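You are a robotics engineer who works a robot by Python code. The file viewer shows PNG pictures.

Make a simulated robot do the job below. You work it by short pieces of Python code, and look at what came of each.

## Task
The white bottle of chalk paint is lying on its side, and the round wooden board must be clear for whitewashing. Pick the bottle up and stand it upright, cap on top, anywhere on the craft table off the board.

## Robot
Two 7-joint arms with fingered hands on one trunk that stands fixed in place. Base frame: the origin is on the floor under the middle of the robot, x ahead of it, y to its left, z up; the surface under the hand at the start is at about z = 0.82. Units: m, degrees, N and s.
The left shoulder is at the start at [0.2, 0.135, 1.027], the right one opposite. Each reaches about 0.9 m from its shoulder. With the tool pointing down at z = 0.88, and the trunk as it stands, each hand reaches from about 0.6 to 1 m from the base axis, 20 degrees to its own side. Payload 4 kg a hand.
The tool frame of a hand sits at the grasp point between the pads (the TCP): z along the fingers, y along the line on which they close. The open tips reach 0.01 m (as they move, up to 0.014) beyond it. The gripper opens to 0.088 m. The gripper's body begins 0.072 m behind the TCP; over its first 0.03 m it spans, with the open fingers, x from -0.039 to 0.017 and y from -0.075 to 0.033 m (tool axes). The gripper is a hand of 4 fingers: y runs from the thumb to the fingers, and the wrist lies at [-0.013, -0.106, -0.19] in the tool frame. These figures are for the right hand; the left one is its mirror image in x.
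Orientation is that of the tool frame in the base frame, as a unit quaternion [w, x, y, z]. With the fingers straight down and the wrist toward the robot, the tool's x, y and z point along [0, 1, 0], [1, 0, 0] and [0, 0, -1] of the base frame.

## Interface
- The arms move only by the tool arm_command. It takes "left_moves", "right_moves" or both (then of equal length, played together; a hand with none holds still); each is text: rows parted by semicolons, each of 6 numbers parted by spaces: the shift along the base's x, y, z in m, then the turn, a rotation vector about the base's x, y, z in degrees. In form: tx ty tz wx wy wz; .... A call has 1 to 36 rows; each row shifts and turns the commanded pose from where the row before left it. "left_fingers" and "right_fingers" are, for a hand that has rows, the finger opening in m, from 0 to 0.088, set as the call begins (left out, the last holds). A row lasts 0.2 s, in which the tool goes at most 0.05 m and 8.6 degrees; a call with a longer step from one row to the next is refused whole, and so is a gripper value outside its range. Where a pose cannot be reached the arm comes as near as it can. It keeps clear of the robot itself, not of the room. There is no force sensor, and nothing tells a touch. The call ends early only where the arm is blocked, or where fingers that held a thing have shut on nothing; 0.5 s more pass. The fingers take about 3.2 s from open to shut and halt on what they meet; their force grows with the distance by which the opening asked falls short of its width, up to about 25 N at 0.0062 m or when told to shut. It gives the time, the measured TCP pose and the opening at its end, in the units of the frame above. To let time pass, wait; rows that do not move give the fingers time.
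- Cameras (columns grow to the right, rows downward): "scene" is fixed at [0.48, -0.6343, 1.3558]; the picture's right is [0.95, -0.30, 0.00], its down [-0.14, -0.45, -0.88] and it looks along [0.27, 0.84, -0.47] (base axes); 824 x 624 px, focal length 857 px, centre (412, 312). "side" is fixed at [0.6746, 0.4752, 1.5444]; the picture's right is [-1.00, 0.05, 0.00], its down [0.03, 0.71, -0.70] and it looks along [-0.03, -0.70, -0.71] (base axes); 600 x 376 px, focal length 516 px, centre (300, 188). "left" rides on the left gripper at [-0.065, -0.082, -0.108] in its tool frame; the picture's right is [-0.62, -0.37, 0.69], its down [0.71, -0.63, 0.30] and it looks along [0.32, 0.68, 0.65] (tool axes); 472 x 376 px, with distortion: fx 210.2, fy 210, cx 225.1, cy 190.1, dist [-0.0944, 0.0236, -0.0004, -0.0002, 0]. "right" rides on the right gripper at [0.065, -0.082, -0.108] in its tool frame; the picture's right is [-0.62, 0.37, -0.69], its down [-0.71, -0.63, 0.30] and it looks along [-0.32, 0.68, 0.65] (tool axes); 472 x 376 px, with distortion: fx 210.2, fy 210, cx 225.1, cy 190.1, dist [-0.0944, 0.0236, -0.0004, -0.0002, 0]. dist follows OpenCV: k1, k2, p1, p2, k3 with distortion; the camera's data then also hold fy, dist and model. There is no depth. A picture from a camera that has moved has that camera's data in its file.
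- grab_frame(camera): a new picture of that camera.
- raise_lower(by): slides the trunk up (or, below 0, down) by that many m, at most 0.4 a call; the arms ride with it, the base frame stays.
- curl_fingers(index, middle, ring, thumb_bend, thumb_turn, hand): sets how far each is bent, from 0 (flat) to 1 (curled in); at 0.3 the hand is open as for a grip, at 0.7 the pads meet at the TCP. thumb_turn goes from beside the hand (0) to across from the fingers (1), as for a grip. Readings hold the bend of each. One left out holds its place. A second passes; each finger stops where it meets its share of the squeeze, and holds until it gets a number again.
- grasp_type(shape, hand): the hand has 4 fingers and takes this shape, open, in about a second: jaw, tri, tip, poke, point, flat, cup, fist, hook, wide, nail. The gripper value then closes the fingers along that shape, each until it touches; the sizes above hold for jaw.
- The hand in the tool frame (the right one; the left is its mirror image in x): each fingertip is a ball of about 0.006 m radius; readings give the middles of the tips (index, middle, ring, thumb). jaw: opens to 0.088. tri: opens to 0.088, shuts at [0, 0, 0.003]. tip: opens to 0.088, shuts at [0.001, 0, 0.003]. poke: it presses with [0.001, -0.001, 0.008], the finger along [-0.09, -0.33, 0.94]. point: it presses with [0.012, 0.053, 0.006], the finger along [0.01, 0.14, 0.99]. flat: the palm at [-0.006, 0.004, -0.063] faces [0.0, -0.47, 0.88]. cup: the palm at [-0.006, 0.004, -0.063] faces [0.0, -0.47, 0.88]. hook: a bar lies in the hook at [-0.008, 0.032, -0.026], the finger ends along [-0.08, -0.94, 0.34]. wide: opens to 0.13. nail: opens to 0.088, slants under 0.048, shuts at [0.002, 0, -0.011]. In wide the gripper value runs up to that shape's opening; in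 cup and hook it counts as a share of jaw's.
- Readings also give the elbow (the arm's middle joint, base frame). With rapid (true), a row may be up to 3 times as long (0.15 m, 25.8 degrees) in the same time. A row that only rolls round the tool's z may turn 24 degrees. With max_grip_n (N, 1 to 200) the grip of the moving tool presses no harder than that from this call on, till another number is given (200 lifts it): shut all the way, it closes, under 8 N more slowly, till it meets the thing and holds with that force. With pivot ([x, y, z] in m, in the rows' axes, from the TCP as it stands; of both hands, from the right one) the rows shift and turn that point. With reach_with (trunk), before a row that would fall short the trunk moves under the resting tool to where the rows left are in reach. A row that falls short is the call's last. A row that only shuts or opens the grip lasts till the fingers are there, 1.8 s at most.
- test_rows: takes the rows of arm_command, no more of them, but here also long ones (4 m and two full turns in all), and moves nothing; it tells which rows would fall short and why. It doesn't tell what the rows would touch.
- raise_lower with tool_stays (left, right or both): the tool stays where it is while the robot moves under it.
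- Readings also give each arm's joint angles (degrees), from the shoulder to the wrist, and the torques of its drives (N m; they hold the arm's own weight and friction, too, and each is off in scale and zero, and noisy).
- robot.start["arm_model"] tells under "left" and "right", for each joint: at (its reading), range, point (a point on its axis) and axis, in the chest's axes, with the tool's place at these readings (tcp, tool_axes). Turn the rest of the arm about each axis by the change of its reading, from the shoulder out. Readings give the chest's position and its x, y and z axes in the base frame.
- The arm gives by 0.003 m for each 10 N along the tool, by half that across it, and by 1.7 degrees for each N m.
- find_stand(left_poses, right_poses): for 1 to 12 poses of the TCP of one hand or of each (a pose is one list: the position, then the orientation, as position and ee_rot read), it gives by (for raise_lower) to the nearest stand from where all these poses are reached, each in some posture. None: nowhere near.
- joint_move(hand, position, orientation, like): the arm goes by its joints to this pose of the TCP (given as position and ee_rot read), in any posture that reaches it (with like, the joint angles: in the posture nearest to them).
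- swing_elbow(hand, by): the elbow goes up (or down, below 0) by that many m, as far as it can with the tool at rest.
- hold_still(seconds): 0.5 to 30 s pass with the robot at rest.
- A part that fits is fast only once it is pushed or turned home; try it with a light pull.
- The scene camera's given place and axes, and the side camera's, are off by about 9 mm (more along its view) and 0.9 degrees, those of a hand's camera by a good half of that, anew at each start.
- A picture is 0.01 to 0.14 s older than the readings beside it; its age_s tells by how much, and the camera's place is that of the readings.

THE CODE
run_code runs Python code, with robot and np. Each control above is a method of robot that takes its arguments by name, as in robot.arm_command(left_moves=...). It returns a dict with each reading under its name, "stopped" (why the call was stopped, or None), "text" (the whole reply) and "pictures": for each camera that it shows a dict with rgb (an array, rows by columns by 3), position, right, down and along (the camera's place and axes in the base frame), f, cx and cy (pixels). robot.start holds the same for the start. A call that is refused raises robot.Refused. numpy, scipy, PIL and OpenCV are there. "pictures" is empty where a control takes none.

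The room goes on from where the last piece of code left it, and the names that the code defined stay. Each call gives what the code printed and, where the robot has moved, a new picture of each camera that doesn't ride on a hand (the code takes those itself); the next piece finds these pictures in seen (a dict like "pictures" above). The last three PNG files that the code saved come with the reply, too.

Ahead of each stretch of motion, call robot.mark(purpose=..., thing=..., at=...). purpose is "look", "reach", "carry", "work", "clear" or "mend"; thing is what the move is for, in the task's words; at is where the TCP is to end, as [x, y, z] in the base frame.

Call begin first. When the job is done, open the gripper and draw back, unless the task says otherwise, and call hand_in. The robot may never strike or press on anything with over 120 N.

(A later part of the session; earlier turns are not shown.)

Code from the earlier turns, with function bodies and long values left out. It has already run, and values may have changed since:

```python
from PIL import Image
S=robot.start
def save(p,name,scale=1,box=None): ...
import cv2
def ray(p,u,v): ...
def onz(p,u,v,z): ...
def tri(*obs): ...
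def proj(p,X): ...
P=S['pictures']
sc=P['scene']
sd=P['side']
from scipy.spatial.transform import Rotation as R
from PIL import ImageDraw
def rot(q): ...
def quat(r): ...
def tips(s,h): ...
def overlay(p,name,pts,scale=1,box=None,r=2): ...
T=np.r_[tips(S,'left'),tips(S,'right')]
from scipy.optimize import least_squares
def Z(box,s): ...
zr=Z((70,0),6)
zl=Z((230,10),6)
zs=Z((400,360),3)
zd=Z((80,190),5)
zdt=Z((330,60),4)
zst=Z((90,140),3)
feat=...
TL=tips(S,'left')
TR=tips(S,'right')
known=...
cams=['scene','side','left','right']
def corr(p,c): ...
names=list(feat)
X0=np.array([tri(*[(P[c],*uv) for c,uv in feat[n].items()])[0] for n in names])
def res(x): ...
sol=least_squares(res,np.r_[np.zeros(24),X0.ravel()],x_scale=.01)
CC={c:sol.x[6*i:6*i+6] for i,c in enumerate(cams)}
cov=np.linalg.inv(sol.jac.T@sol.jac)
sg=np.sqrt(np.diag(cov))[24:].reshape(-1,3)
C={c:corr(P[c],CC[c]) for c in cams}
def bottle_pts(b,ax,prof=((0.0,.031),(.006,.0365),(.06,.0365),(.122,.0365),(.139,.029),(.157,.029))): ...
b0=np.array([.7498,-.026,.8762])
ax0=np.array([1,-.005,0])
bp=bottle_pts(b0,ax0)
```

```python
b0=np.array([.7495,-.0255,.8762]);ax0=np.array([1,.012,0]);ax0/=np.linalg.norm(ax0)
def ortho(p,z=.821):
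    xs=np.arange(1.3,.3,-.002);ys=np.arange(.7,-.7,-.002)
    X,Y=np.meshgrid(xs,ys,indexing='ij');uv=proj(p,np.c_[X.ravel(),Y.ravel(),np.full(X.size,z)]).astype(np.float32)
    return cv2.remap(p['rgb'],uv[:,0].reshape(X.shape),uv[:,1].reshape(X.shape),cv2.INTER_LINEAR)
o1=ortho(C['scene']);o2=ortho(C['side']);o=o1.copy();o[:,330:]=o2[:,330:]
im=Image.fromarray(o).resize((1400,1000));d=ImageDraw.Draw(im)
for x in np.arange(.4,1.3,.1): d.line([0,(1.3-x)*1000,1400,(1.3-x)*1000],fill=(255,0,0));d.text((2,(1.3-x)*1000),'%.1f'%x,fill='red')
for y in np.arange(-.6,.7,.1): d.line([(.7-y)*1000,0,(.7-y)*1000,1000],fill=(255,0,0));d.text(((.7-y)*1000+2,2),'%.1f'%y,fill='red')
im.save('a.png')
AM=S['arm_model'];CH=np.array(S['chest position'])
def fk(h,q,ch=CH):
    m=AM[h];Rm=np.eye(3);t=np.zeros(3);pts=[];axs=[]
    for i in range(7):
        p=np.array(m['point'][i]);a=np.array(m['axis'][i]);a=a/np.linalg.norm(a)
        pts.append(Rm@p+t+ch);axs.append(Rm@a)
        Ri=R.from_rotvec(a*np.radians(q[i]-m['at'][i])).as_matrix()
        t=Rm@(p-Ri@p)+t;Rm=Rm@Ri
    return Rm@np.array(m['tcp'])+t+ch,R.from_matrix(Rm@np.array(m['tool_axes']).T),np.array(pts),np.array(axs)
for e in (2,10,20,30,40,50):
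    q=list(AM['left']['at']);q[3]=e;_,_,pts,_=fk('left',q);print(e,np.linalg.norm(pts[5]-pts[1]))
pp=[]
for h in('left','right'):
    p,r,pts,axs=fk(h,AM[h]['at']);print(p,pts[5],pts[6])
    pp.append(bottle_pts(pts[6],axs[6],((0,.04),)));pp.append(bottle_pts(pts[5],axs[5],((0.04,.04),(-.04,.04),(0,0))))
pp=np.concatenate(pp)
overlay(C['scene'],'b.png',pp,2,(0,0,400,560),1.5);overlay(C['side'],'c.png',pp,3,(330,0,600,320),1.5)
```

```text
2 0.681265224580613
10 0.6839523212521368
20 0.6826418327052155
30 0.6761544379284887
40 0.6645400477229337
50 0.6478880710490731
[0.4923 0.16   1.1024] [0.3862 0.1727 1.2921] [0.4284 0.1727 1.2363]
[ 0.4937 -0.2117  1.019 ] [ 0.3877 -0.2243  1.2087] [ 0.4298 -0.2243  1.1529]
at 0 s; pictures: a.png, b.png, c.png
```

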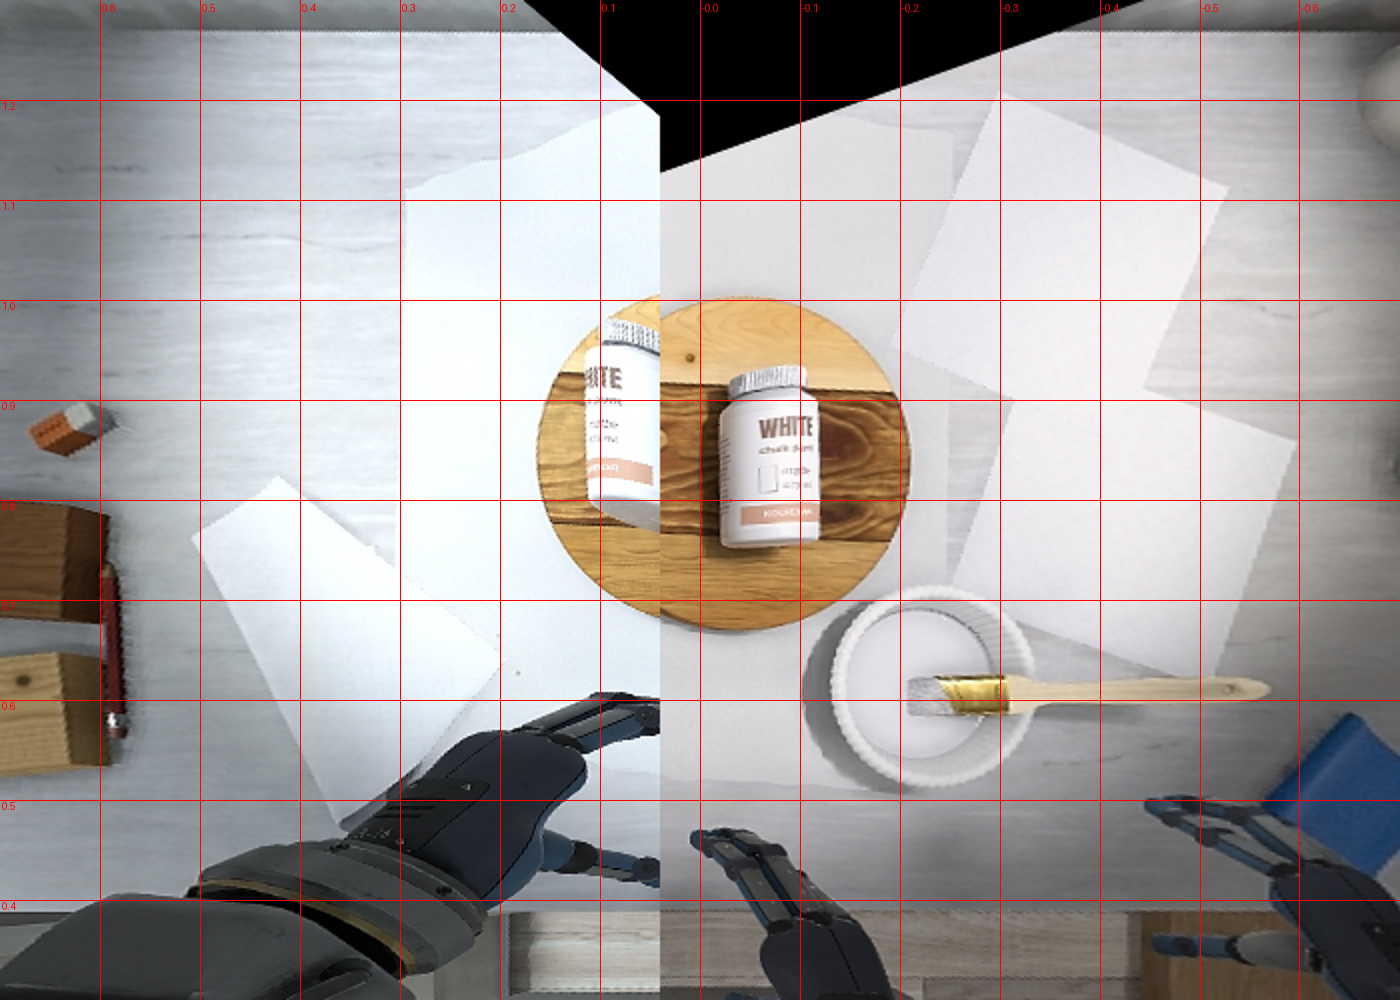

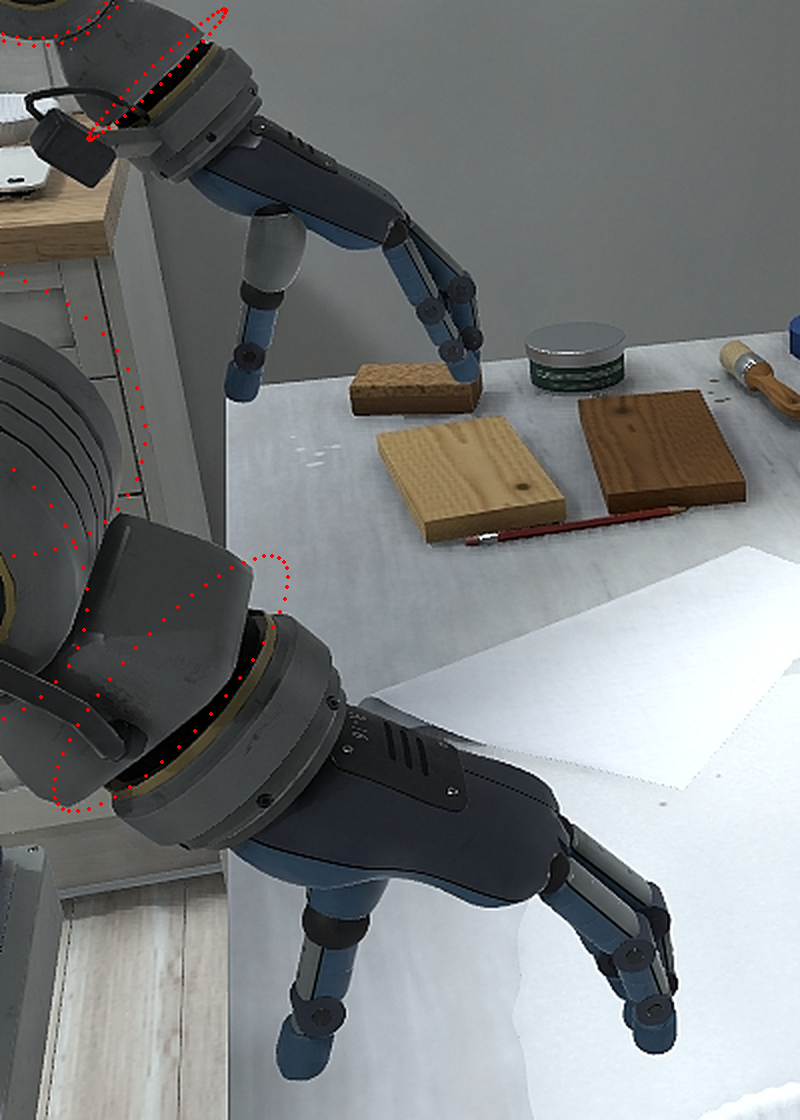

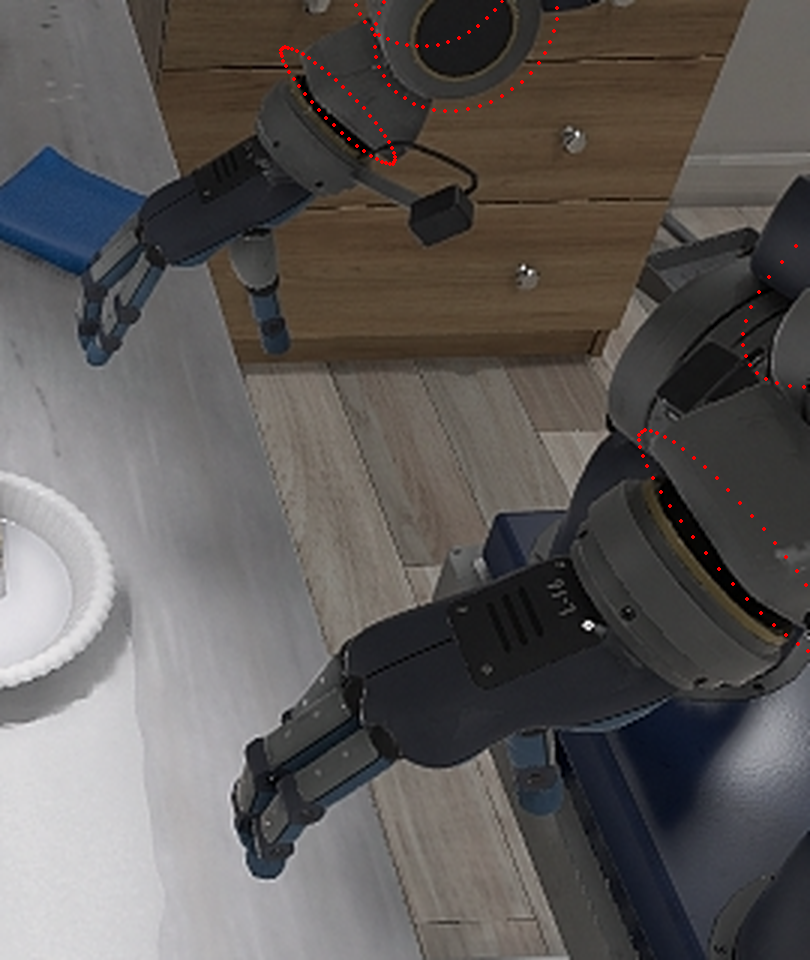

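```python
def toolview(p,s,h,x0,name,circ=None):
    ys=np.arange(-.16,.09,.00025);zs_=np.arange(-.2,.05,.00025)
    Zz,Y=np.meshgrid(zs_,ys,indexing='ij')
    W=np.array(s[h+'_position'])+rot(s[h+'_ee_rot']).apply(np.c_[np.full(Y.size,x0),Y.ravel(),Zz.ravel()])
    uv=proj(p,W).astype(np.float32)
    im=Image.fromarray(cv2.remap(p['rgb'],uv[:,0].reshape(Y.shape)-.5,uv[:,1].reshape(Y.shape)-.5,cv2.INTER_CUBIC));d=ImageDraw.Draw(im)
    if circ:
        cy,cz,r=circ;d.ellipse([(cy-r+.16)*4000,(cz-r+.2)*4000,(cy+r+.16)*4000,(cz+r+.2)*4000],outline='red')
    im.save(name)
toolview(C['scene'],S,'left',-.003,'a.png',(0,-.006,.0365))
def rows(poses):
    out=[]
    for (p0,r0),(p1,r1) in zip(poses[:-1],poses[1:]):
        out.append(np.r_[np.array(p1)-p0,np.degrees((r1*r0.inv()).as_rotvec())])
    return np.array(out)
def txt(a): return '; '.join(' '.join('%.5f'%v for v in r) for r in a)
def slerp(r0,r1,t): return R.from_rotvec((r1*r0.inv()).as_rotvec()*t)*r0
p0=np.array(S['left_position']);r0=rot(S['left_ee_rot'])
def grasp(tilt,roll,s=.072,depth=.006):
    r=R.from_euler('z',np.arctan2(ax0[1],ax0[0]))*R.from_euler('x',-roll,degrees=True)*R.from_euler('y',tilt,degrees=True)*R.from_matrix(np.array([[-1,0,0],[0,1,0],[0,0,-1]]).T)
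    return b0+s*ax0+r.apply([0,0,depth]),r
for tilt,roll in((0,0),(0,10),(5,10),(8,15)):
    pg,rg=grasp(tilt,roll);w=pg+rg.apply([.013,-.106,-.19])
    print(tilt,roll,pg,w,np.linalg.norm(w-[.2,.134,1.028]))
    print(robot.test_rows(left_moves=txt(rows([(p0,r0),(pg+[-.03,0,.07],rg),(pg,rg)])))['text'])
```

```text
0 0 [ 0.8215 -0.0246  0.8702] [ 0.8098 -0.1308  1.0602] 0.6655555793671105
every row is in reach
left fingertips at the last pose, as now bent (base frame): [[0.826, 0.024, 0.869], [0.812, 0.025, 0.868], [0.798, 0.025, 0.871], [0.823, -0.075, 0.87]]
0 10 [ 0.8215 -0.0257  0.8703] [ 0.8094 -0.0972  1.0758] 0.6535110221054902
every row is in reach
left fingertips at the last pose, as now bent (base frame): [[0.826, 0.022, 0.861], [0.812, 0.023, 0.86], [0.798, 0.023, 0.863], [0.823, -0.075, 0.879]]
5 10 [ 0.821  -0.0257  0.8703] [ 0.8254 -0.097   1.0762] 0.6684717503456304
every row is in reach
left fingertips at the last pose, as now bent (base frame): [[0.826, 0.022, 0.861], [0.812, 0.023, 0.861], [0.798, 0.023, 0.865], [0.822, -0.075, 0.879]]
8 15 [ 0.8207 -0.0262  0.8705] [ 0.8349 -0.0792  1.0814] 0.6718634032959815
every row is in reach
left fingertips at the last pose, as now bent (base frame): [[0.825, 0.02, 0.856], [0.811, 0.021, 0.857], [0.798, 0.022, 0.862], [0.822, -0.075, 0.884]]
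at 0 s; pictures: scene, side, a.png
```

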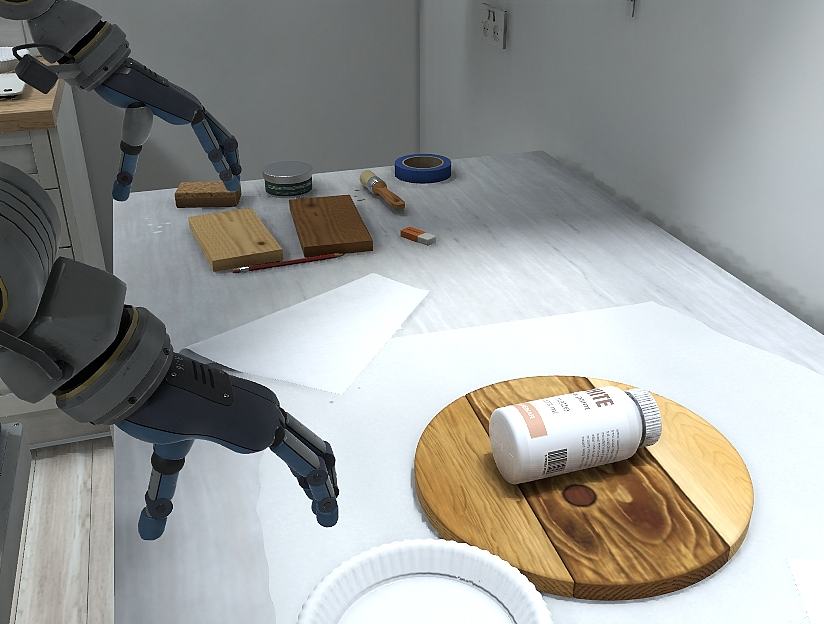

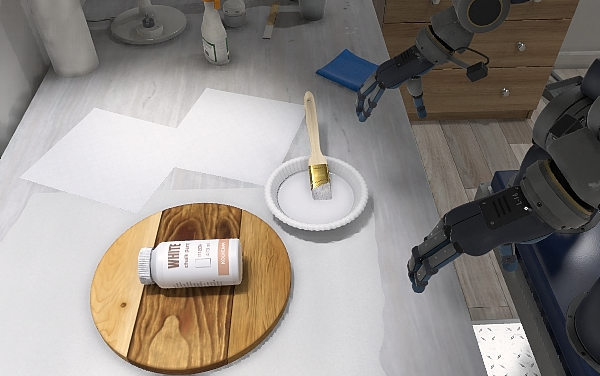

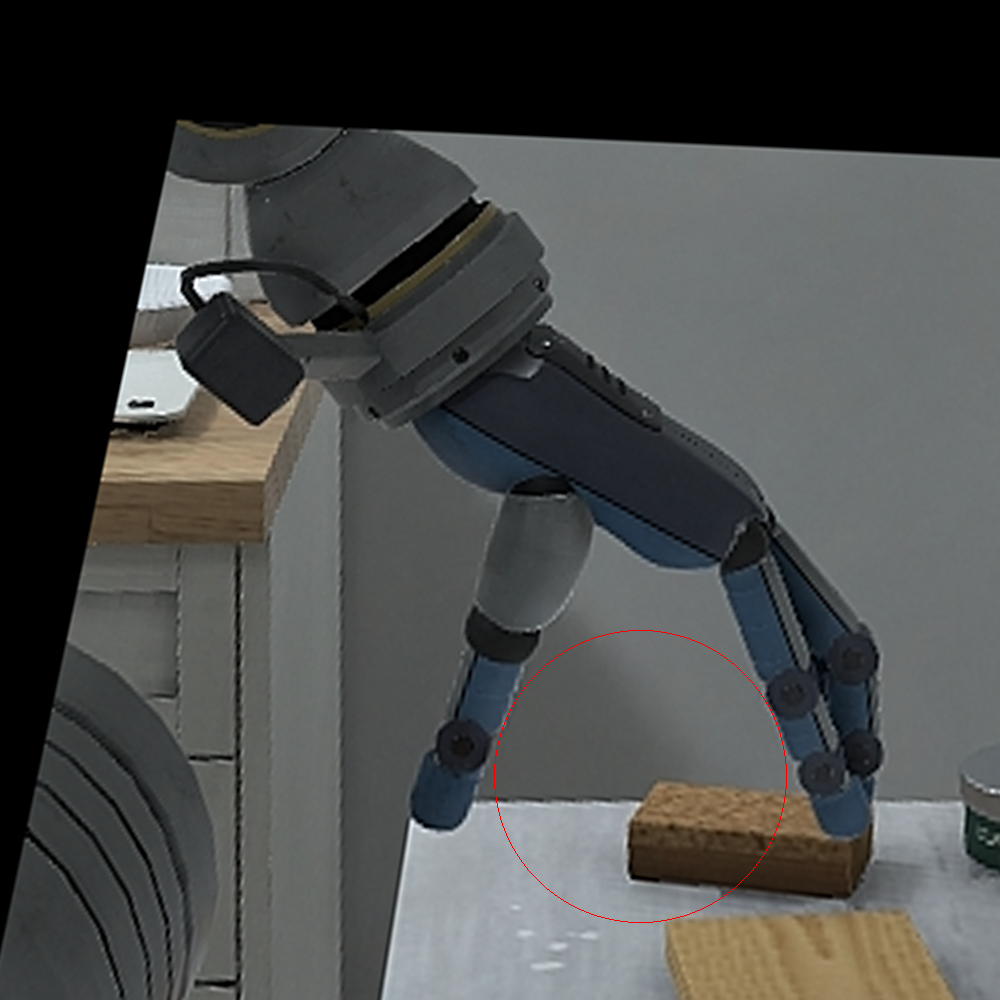

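```python
def bez(pts,t):
    pts=[np.array(p,float) for p in pts]
    while len(pts)>1: pts=[a*(1-t)+b*t for a,b in zip(pts[:-1],pts[1:])]
    return pts[0]
sm=lambda t: (lambda u:u*u*(3-2*u))(np.clip(t,0,1))
pg,rg=grasp(4,8,.075,.003)
pre=pg+rg.apply([0,0,-.062])+[-.02,0,0]
rp=R.from_euler('y',-90,degrees=True)*rg
print(robot.test_rows(left_moves=txt(rows([(p0,r0),(pre,rg),(pg,rg),(pg+[-.01,.005,.05],rg),(np.array([.87,.39,.95]),rp),(np.array([.88,.39,.896]),rp),(np.array([.78,.39,.93]),rp)])))['text'])
N=18
poses=[(bez([p0,p0+[.15,-.08,-.02],pre+[-.04,.012,.07],pre],sm(t)),slerp(r0,rg,sm(t))) for t in np.linspace(0,1,N+1)]
a=rows(poses);print(np.linalg.norm(a[:,:3],axis=1).max(),np.linalg.norm(a[:,3:],axis=1).max())
t=robot.test_rows(left_moves=txt(a))['text'];print(t)
if 'every row is in reach' in t:
    robot.mark(purpose='reach',thing='white bottle of chalk paint',at=[float(v) for v in pg])
    s=robot.arm_command(left_moves=txt(a),left_fingers=.088);print(s['text']);cmd=poses[-1]
    print(pre,quat(rg),s['pictures'].keys())
```

```text
every row is in reach
left fingertips at the last pose, as now bent (base frame): [[0.79, 0.438, 0.936], [0.79, 0.439, 0.922], [0.786, 0.439, 0.908], [0.775, 0.34, 0.932]]
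0.03718141747321301 7.531639495953654
every row is in reach
left fingertips at the last pose, as now bent (base frame): [[0.813, 0.032, 0.926], [0.799, 0.033, 0.926], [0.785, 0.033, 0.93], [0.809, -0.066, 0.942]]
time_s: 4.6
left_position: [0.8091, -0.0166, 0.9365]
left_ee_rot: [-0.035, -0.002, 0.997, -0.068]
left_opening: 0.0877
left_shape: jaw
left_bend: [0.3, 0.3, 0.3, 0.3, 0.97]
left_fingertips: [[-0.0047, 0.0491, 0.0016], [0.0094, 0.0499, 0.0033], [0.0239, 0.0501, 0.0005], [-0.0001, -0.0492, 0.0013]]
left_joint angles: [-13.4, 61.4, 21.6, 42.6, -43.1, 95.9, 118.4]
left_joint torques: [0.34, -16.46, 0.82, -5.17, -0.21, 0.13, 0.05]
left_elbow: [0.5218, 0.0471, 1.1684]
right_position: [0.4933, -0.2116, 1.017]
right_ee_rot: [0.0, 0.707, 0.707, -0.001]
right_opening: 0.0875
right_shape: jaw
right_bend: [0.3, 0.3, 0.3, 0.3, 0.97]
right_fingertips: [[0.0049, 0.0494, 0.0023], [-0.0095, 0.0494, 0.0028], [-0.0239, 0.0496, 0.0003], [-0.0003, -0.0499, 0.001]]
right_joint angles: [-23.0, -21.6, -38.4, 145.6, -9.8, 16.0, -9.1]
right_joint torques: [-0.15, 0.3, 1.43, -4.75, 0.03, -0.39, 0.02]
right_elbow: [0.1121, -0.197, 1.3756]
left joints allow a turn about the tool's z of: [200.0, -10.0]
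trunk travel left (down, up): [-0.482, 0.288]
chest position: [0.2019, -0.0013, 1.0275]
chest axes: [[1.0, 0.0, -0.0014], [0.0, 1.0, 0.0003], [0.0014, -0.0003, 1.0]]
[ 0.8085 -0.0164  0.9345] [np.float64(-0.03439559538922822), np.float64(-0.0035469931739740405), np.float64(0.9969530237618177), np.float64(-0.06992160087850557)] dict_keys([])
at 5 s; pictures: scene, side
```

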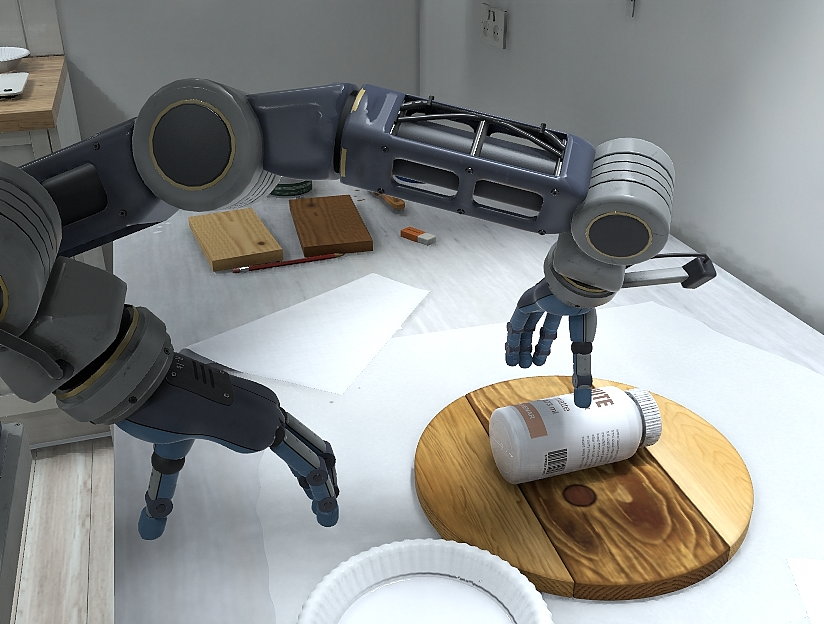

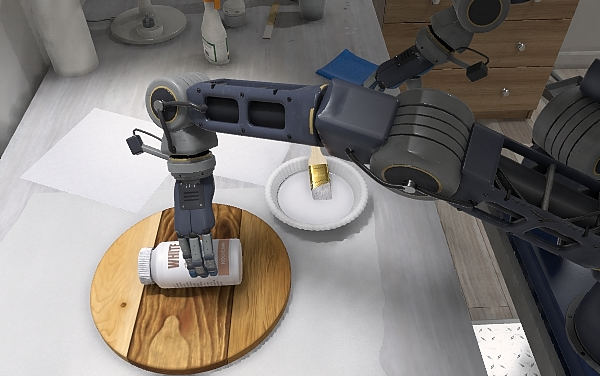

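```python
def grab(c):
    g=robot.grab_frame(camera=c);return g['pictures'][c]
def corr_left(p,s):
    d=rot(s['left_ee_rot'])*r0.inv()
    return corr(p,np.r_[d.apply(CC['left'][:3]),d.apply(CC['left'][3:])])
PROF=((0.0,.031),(.006,.0365),(.075,.0365),(.122,.0365),(.139,.028),(.155,.028))
bp=bottle_pts(b0,ax0,PROF)
L=grab('left');Rr=grab('right')
pts=np.r_[bp,tips(s,'left')]
overlay(corr_left(L,s),'a.png',pts,2.5,None,1.5)
overlay(corr(Rr,CC['right']),'b.png',pts,6,(110,0,280,130),1.5)
overlay(corr(seen['scene'],CC['scene']),'c.png',pts,4,(460,280,700,500),1.5)
```

```text
at 5 s; pictures: a.png, b.png, c.png
```

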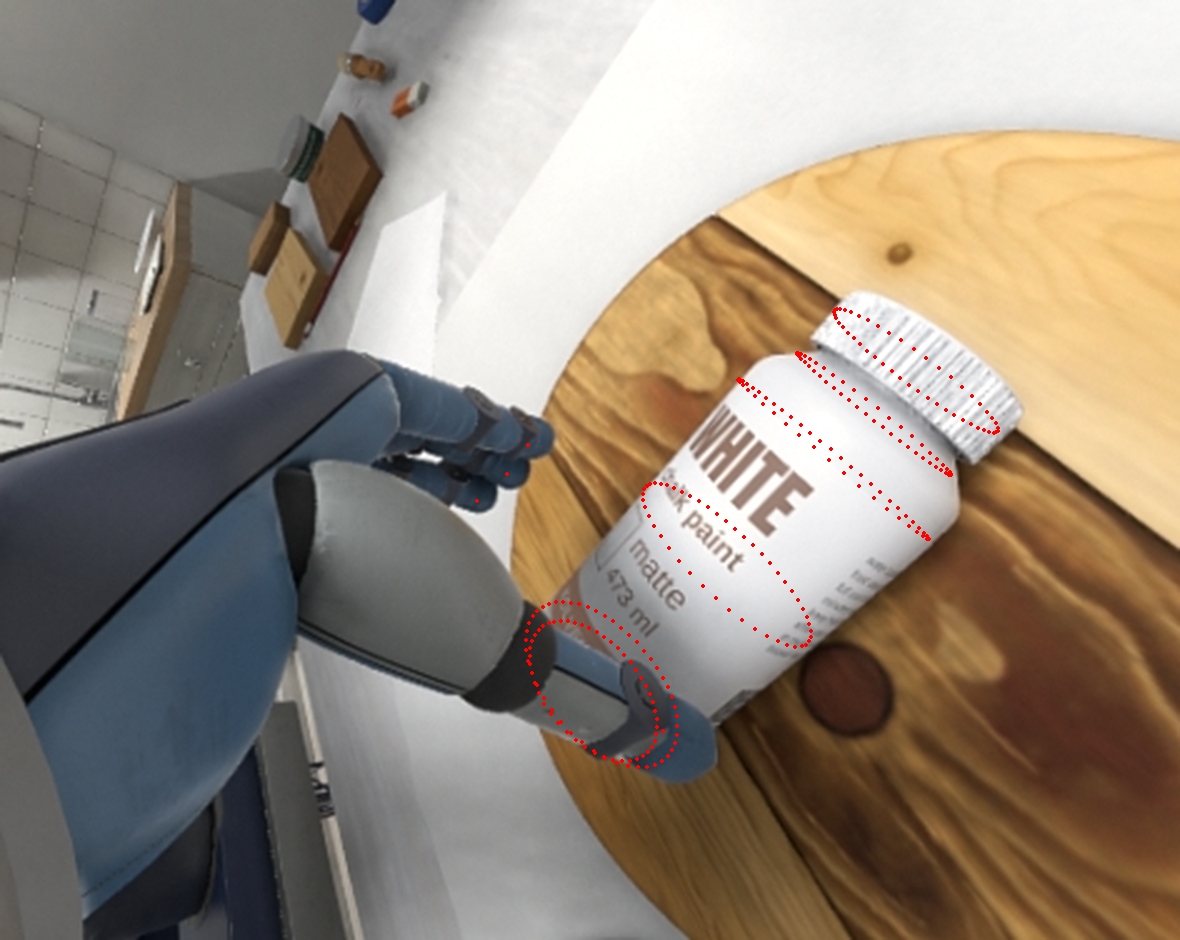

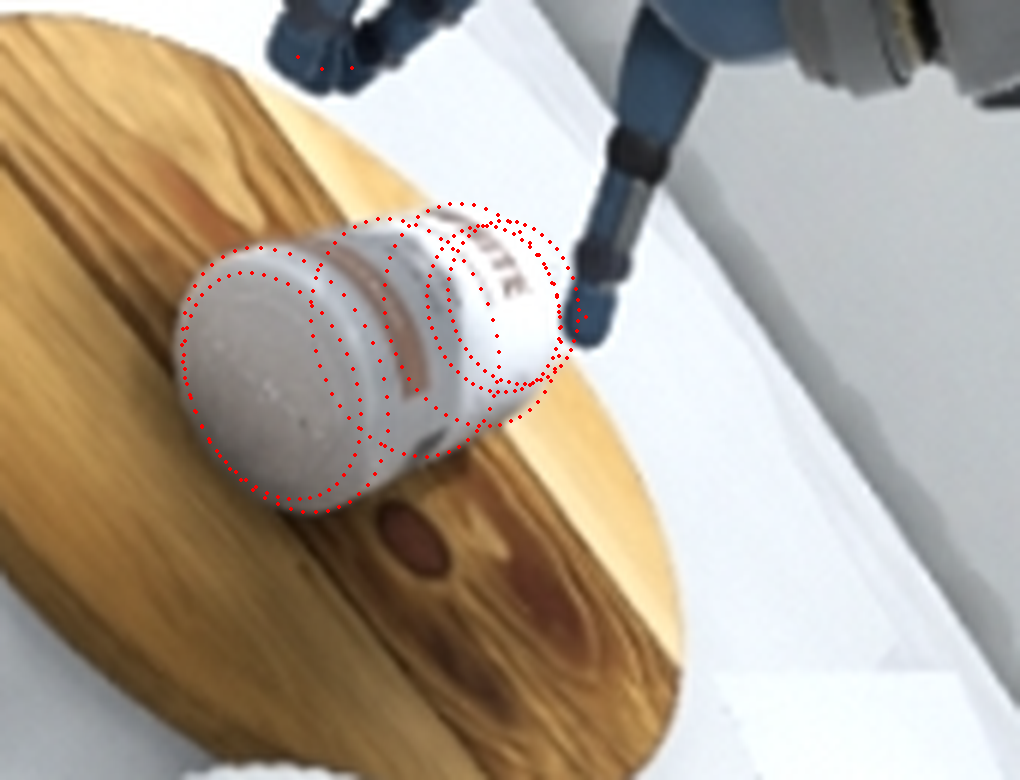

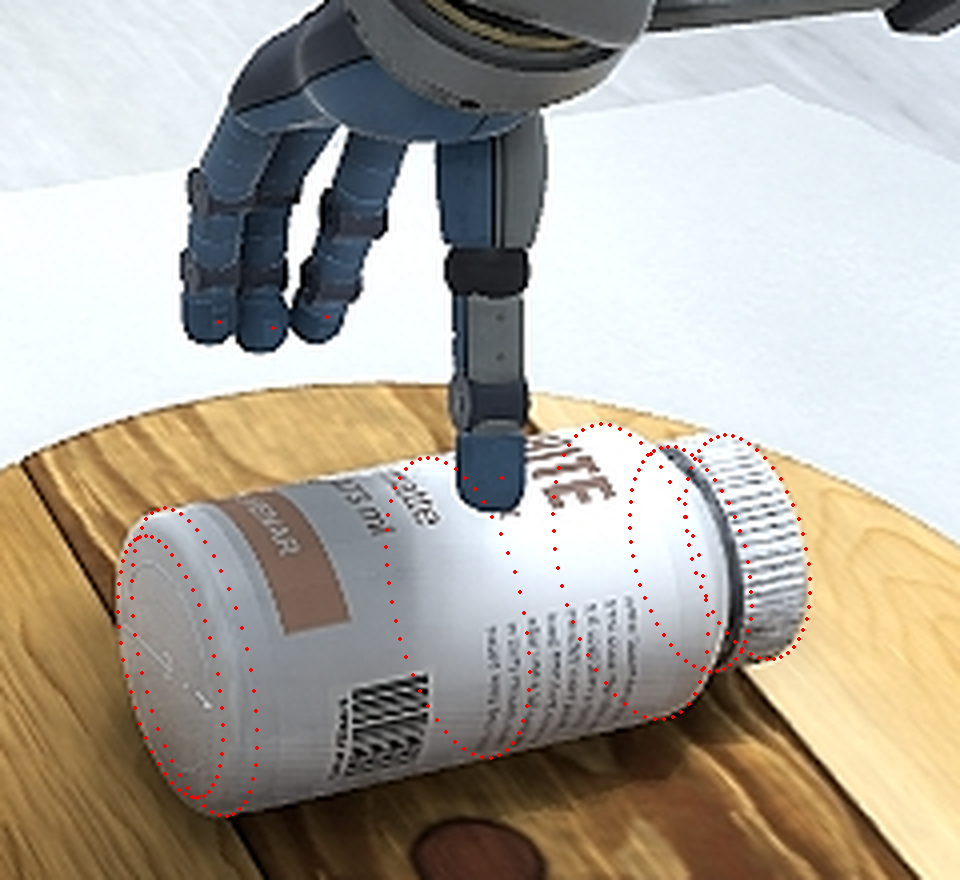

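```python
s1=s;L1=L
z2=Z((0,0),2.5);zs2=Z((460,280),4);zr2=Z((110,0),6)
feat['knot']['L1']=z2(846,689);feat['knot2']['L1']=z2(900,254);feat['f2']['L1']=z2(718,216)
feat['paper3']={'scene':(430.5,291),'L1':z2(445,191)}
T1=tips(s1,'left')
known2=known+[('L1',T1[0],z2(535,437)),('L1',T1[1],z2(511,471)),('L1',T1[2],z2(478,495)),('L1',T1[3],z2(678,741)),
('scene',T1[0],zs2(320,320)),('scene',T1[1],zs2(262,328)),('scene',T1[2],zs2(209,321)),('scene',T1[3],zs2(491,484)),('right',T1[3],zr2(586,324))]
names=list(feat)
def camsof(x):
    C={c:corr(P[c],x[6*i:6*i+6]) for i,c in enumerate(cams)}
    d=rot(s1['left_ee_rot'])*r0.inv();C['L1']=corr(L1,np.r_[d.apply(x[12:15]),d.apply(x[15:18])]);return C
C_=camsof(sol.x)
X0=np.array([tri(*[(C_[c],*uv) for c,uv in feat[n].items()])[0] for n in names])
def res2(x):
    C=camsof(x);X=x[24:].reshape(-1,3);r=[]
    for i,c in enumerate(cams):
        k=1 if i<2 else .55
        r+=list(x[6*i:6*i+3]/(.007*k))+list(x[6*i+3:6*i+6]/(np.radians(.7)*k))
    for n,Xn in zip(names,X):
        for c,uv in feat[n].items(): r+=list((proj(C[c],Xn)[0]-uv)/.8)
    for c,Xn,uv in known2: r+=list((proj(C[c],Xn)[0]-uv)/2)
    zb=X[:6,2];r+=list((zb-zb.mean())/.0005)
    zb=X[-3:,2];r+=list((zb-zb.mean())/.001)
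    return np.array(r)
sol2=least_squares(res2,np.r_[sol.x[:24],X0.ravel()],x_scale=.01)
print(sol2.cost,len(sol2.fun)-len(sol2.x));CC={c:sol2.x[6*i:6*i+6] for i,c in enumerate(cams)}
for c in cams:print(c,CC[c][:3],np.degrees(CC[c][3:]))
for n,Xn in zip(names,sol2.x[24:].reshape(-1,3)):print(n,Xn)
C=camsof(sol2.x)
b1=sol2.x[24:].reshape(-1,3)[names.index('bot')]
overlay(C['L1'],'a.png',np.r_[bottle_pts(b1,ax0,PROF),T1],2.5,None,1.5)
```

```text
19.54949170962604 81
scene [-0.0048  0.0009  0.0087] [0.4549 0.1717 0.395 ]
side [0.0012 0.0014 0.0042] [ 0.1613 -0.317   0.0776]
left [ 0.0037  0.0069 -0.0068] [-0.2677  0.3469  0.0016]
right [-0.0028 -0.0007  0.0032] [-0.0112 -0.2134  0.0584]
n1 [ 0.7575 -0.17    0.8385]
n2 [ 0.9051 -0.1733  0.8382]
f1 [0.7703 0.1213 0.8384]
f2 [0.9166 0.1123 0.8384]
knot [ 0.8125 -0.0728  0.8384]
knot2 [0.9383 0.0252 0.8386]
lab1 [ 0.7684 -0.0521  0.8997]
lab2 [ 0.7854 -0.0508  0.8983]
lab3 [0.7683 0.0098 0.8883]
lab4 [0.7843 0.0093 0.8872]
bot [ 0.7526 -0.0251  0.8747]
paper [ 0.9594 -0.1872  0.8209]
paper2 [0.6443 0.1926 0.8205]
paper3 [0.8282 0.4192 0.8211]
at 5 s; pictures: a.png
```

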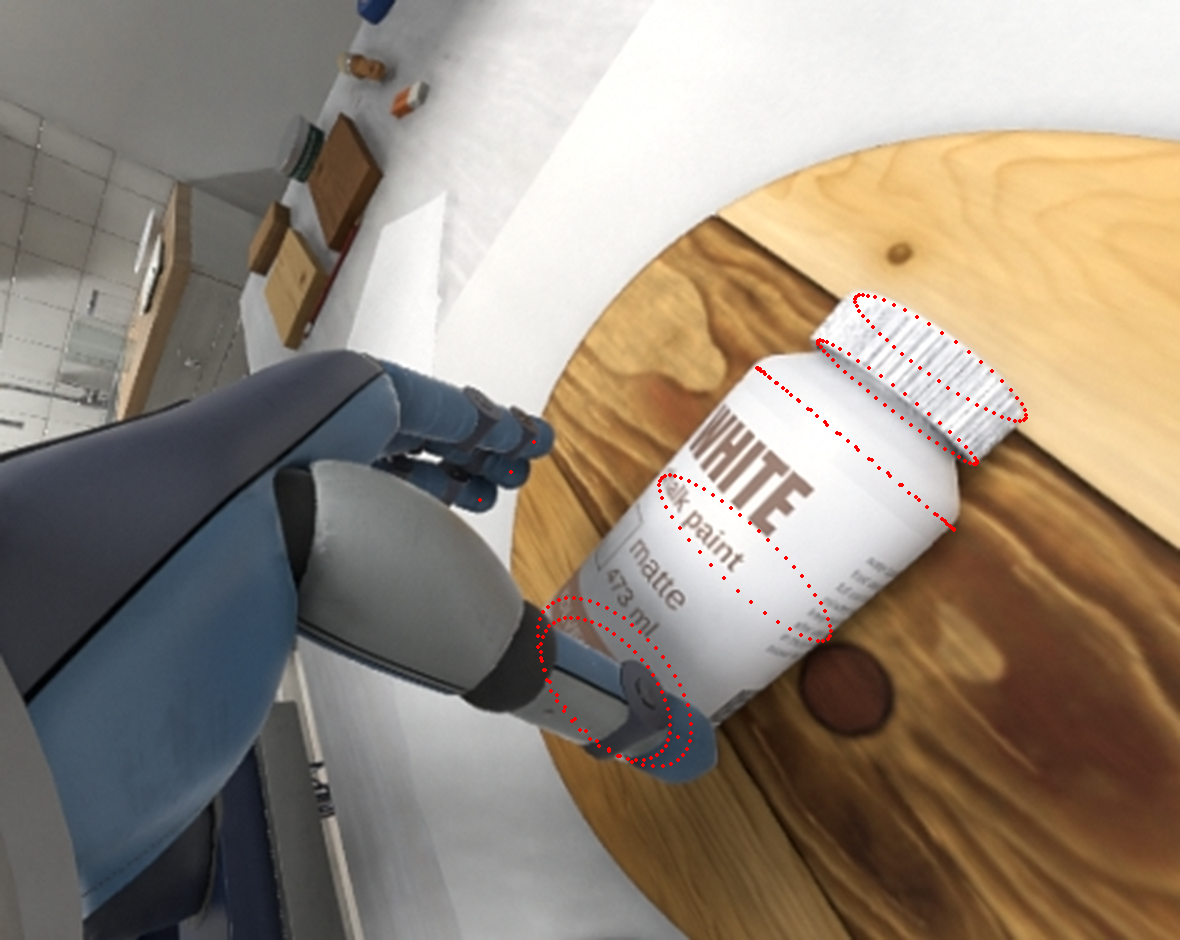

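```python
b0=b1.copy()
pg,rg=grasp(4,8,.074,.003)
pc=np.array(s1['left_position'])
poses=[(bez([pc,pc+rg.apply([0,0,.025])+[.012,0,0],pg-rg.apply([0,0,.02]),pg],sm(t)),rg) for t in np.linspace(0,1,8)]
robot.mark(purpose='reach',thing='white bottle of chalk paint',at=[float(v) for v in pg])
s=robot.arm_command(left_moves=txt(rows(poses)));cmd=poses[-1]
def show(s):
    print(s['stopped'],*[f"{k}: {s['left_'+k]}" for k in('position','ee_rot','opening','bend','fingertips','joint angles','joint torques','elbow')],sep='\n')
show(s);print(pg)
if s['stopped'] is None and np.linalg.norm(np.array(s['left_position'])-pg)<.004:
    s=robot.arm_command(left_moves='0 0 0 0 0 0',left_fingers=0.0);show(s)
s2=s;L=grab('left');Rr=grab('right');L2=L
pts=np.r_[bottle_pts(b0,ax0,PROF),tips(s,'left')]
overlay(corr_left(L,s),'a.png',pts,2.5,None,1.5)
overlay(corr(Rr,CC['right']),'b.png',pts,6,(110,0,280,130),1.5)
```

```text
None
position: [0.8274, -0.0236, 0.872]
ee_rot: [-0.035, -0.002, 0.997, -0.068]
opening: 0.0877
bend: [0.3, 0.3, 0.3, 0.3, 0.97]
fingertips: [[-0.0047, 0.0491, 0.0016], [0.0094, 0.0499, 0.0033], [0.0239, 0.0501, 0.0005], [-0.0001, -0.0492, 0.0013]]
joint angles: [-15.4, 70.8, 19.8, 33.9, -43.3, 94.0, 117.6]
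joint torques: [0.01, -17.23, 0.42, -5.63, -0.25, 0.17, 0.0]
elbow: [0.535, 0.0297, 1.1153]
[ 0.8264 -0.0246  0.8718]
None
position: [0.8275, -0.0237, 0.8718]
ee_rot: [-0.035, -0.002, 0.997, -0.068]
opening: 0.065
bend: [0.4, 0.4, 0.4, 0.43, 0.98]
fingertips: [[-0.005, 0.0394, 0.0036], [0.0104, 0.0394, 0.0029], [0.0243, 0.0398, -0.0007], [-0.0011, -0.0378, 0.0033]]
joint angles: [-15.4, 70.8, 19.8, 34.0, -43.4, 94.0, 117.6]
joint torques: [0.47, -17.73, 0.34, -5.58, -0.36, 0.17, 0.04]
elbow: [0.535, 0.0297, 1.1153]
at 8 s; pictures: scene, side, a.png, b.png
```

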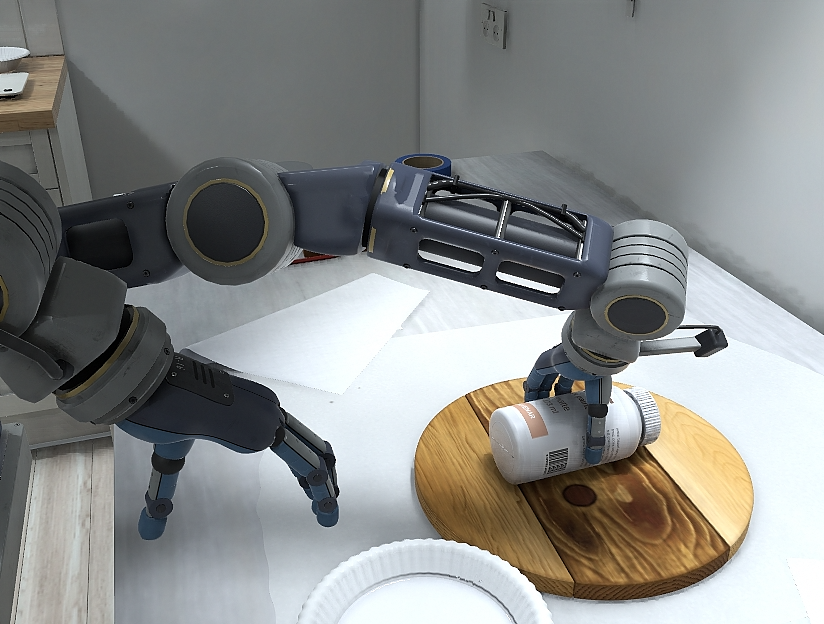

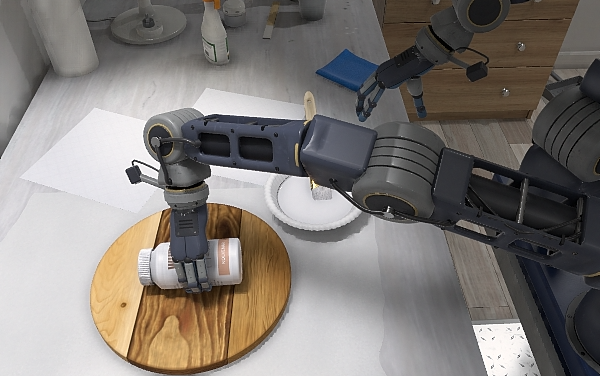

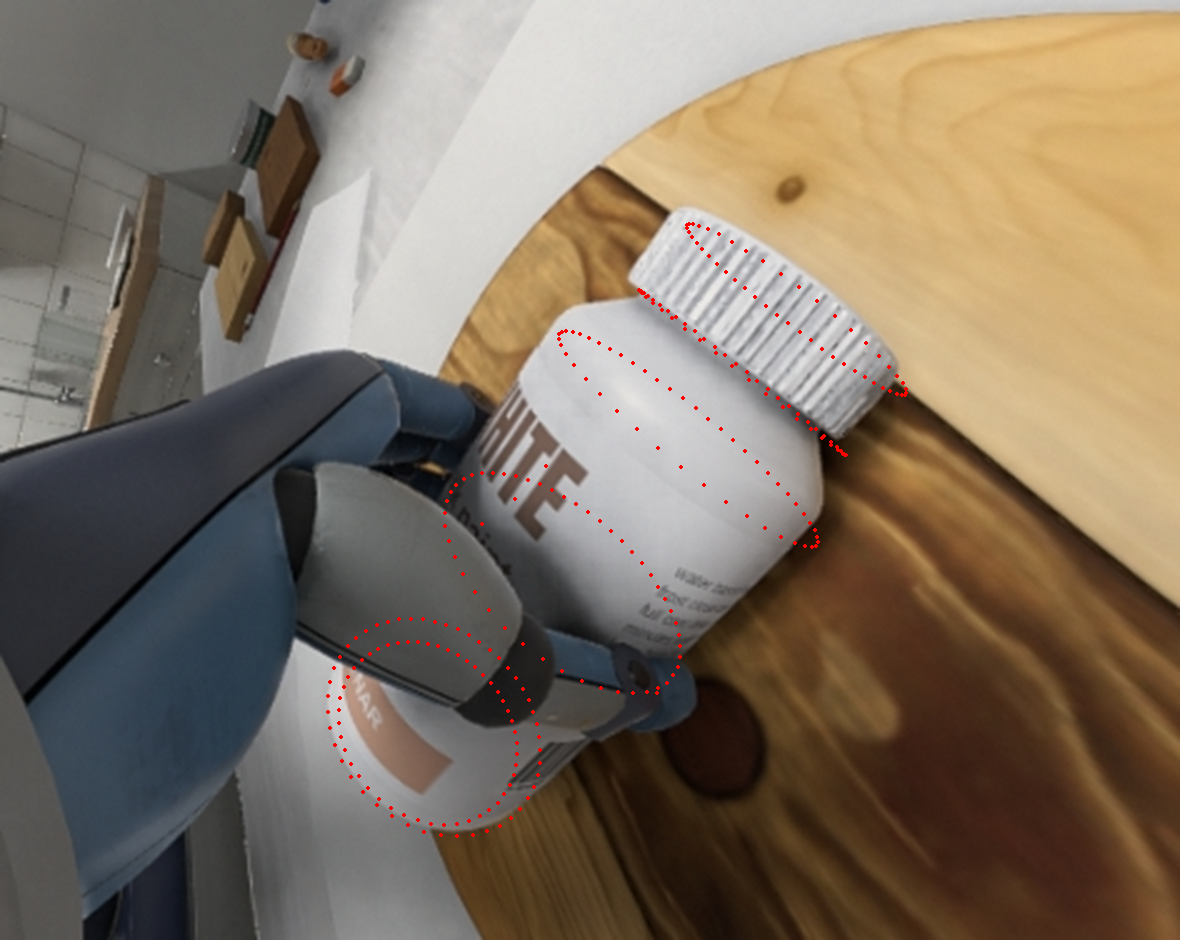

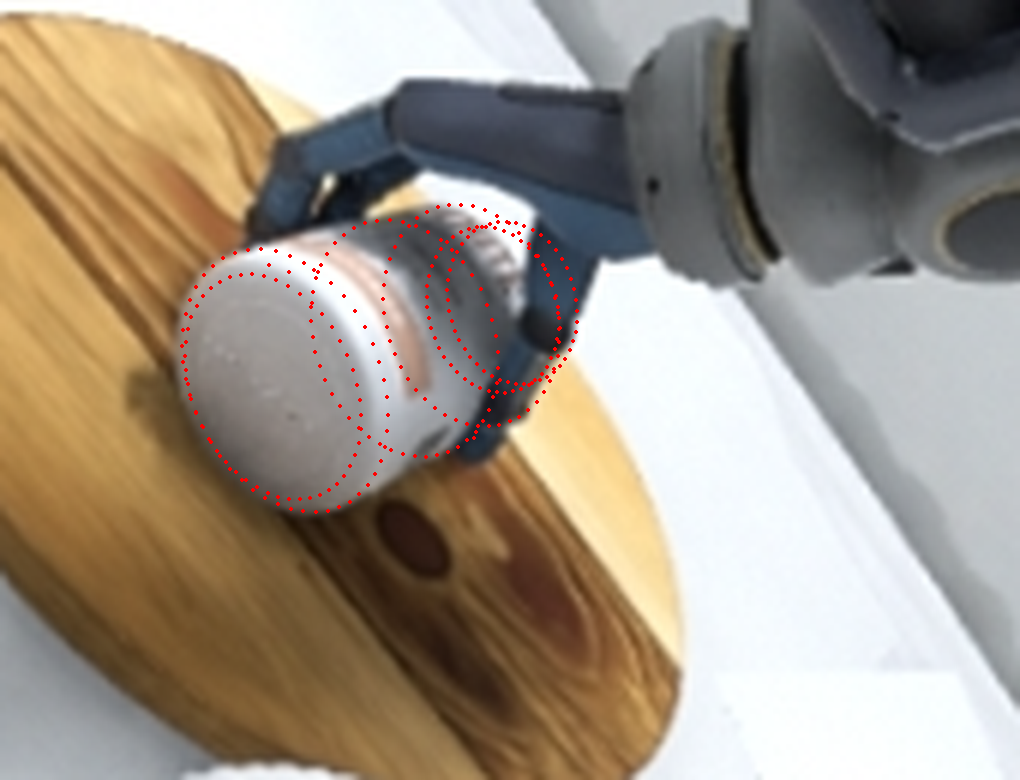

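```python
pc=np.array(s['left_position']);pl=pc+[-.006,.008,.04]
poses=[(bez([pc,pc+[0,0,.02],pl],sm(t)),rg) for t in np.linspace(0,1,7)]
robot.mark(purpose='carry',thing='white bottle of chalk paint',at=[.90,.39,.895])
s=robot.arm_command(left_moves=txt(rows(poses)));show(s)
s3=s;L=grab('left');Rr=grab('right');L3=L
def pose(s): return np.array(s['left_position']),rot(s['left_ee_rot'])
p_,r_=pose(s2);bt=r_.inv().apply(b0-p_);at=r_.inv().apply(ax0)
p_,r_=pose(s)
pts=np.r_[bottle_pts(p_+r_.apply(bt),r_.apply(at),PROF),tips(s,'left')]
overlay(corr_left(L,s),'a.png',pts,2.5,None,1.5)
overlay(corr(grab('scene'),CC['scene']),'c.png',pts,4,(460,280,700,500),1.5)
```

```text
None
position: [0.82, -0.0172, 0.9098]
ee_rot: [-0.035, -0.002, 0.997, -0.068]
opening: 0.0625
bend: [0.4, 0.4, 0.4, 0.45, 0.99]
fingertips: [[-0.005, 0.0394, 0.0036], [0.0089, 0.0394, 0.0022], [0.0229, 0.0399, 0.0007], [0.0003, -0.0382, 0.0024]]
joint angles: [-13.3, 65.9, 23.5, 38.1, -45.7, 96.0, 118.0]
joint torques: [0.4, -18.46, 0.62, -6.75, -0.45, 0.35, 0.0]
elbow: [0.5312, 0.0389, 1.1432]
at 10 s; pictures: scene, side, a.png, c.png
```

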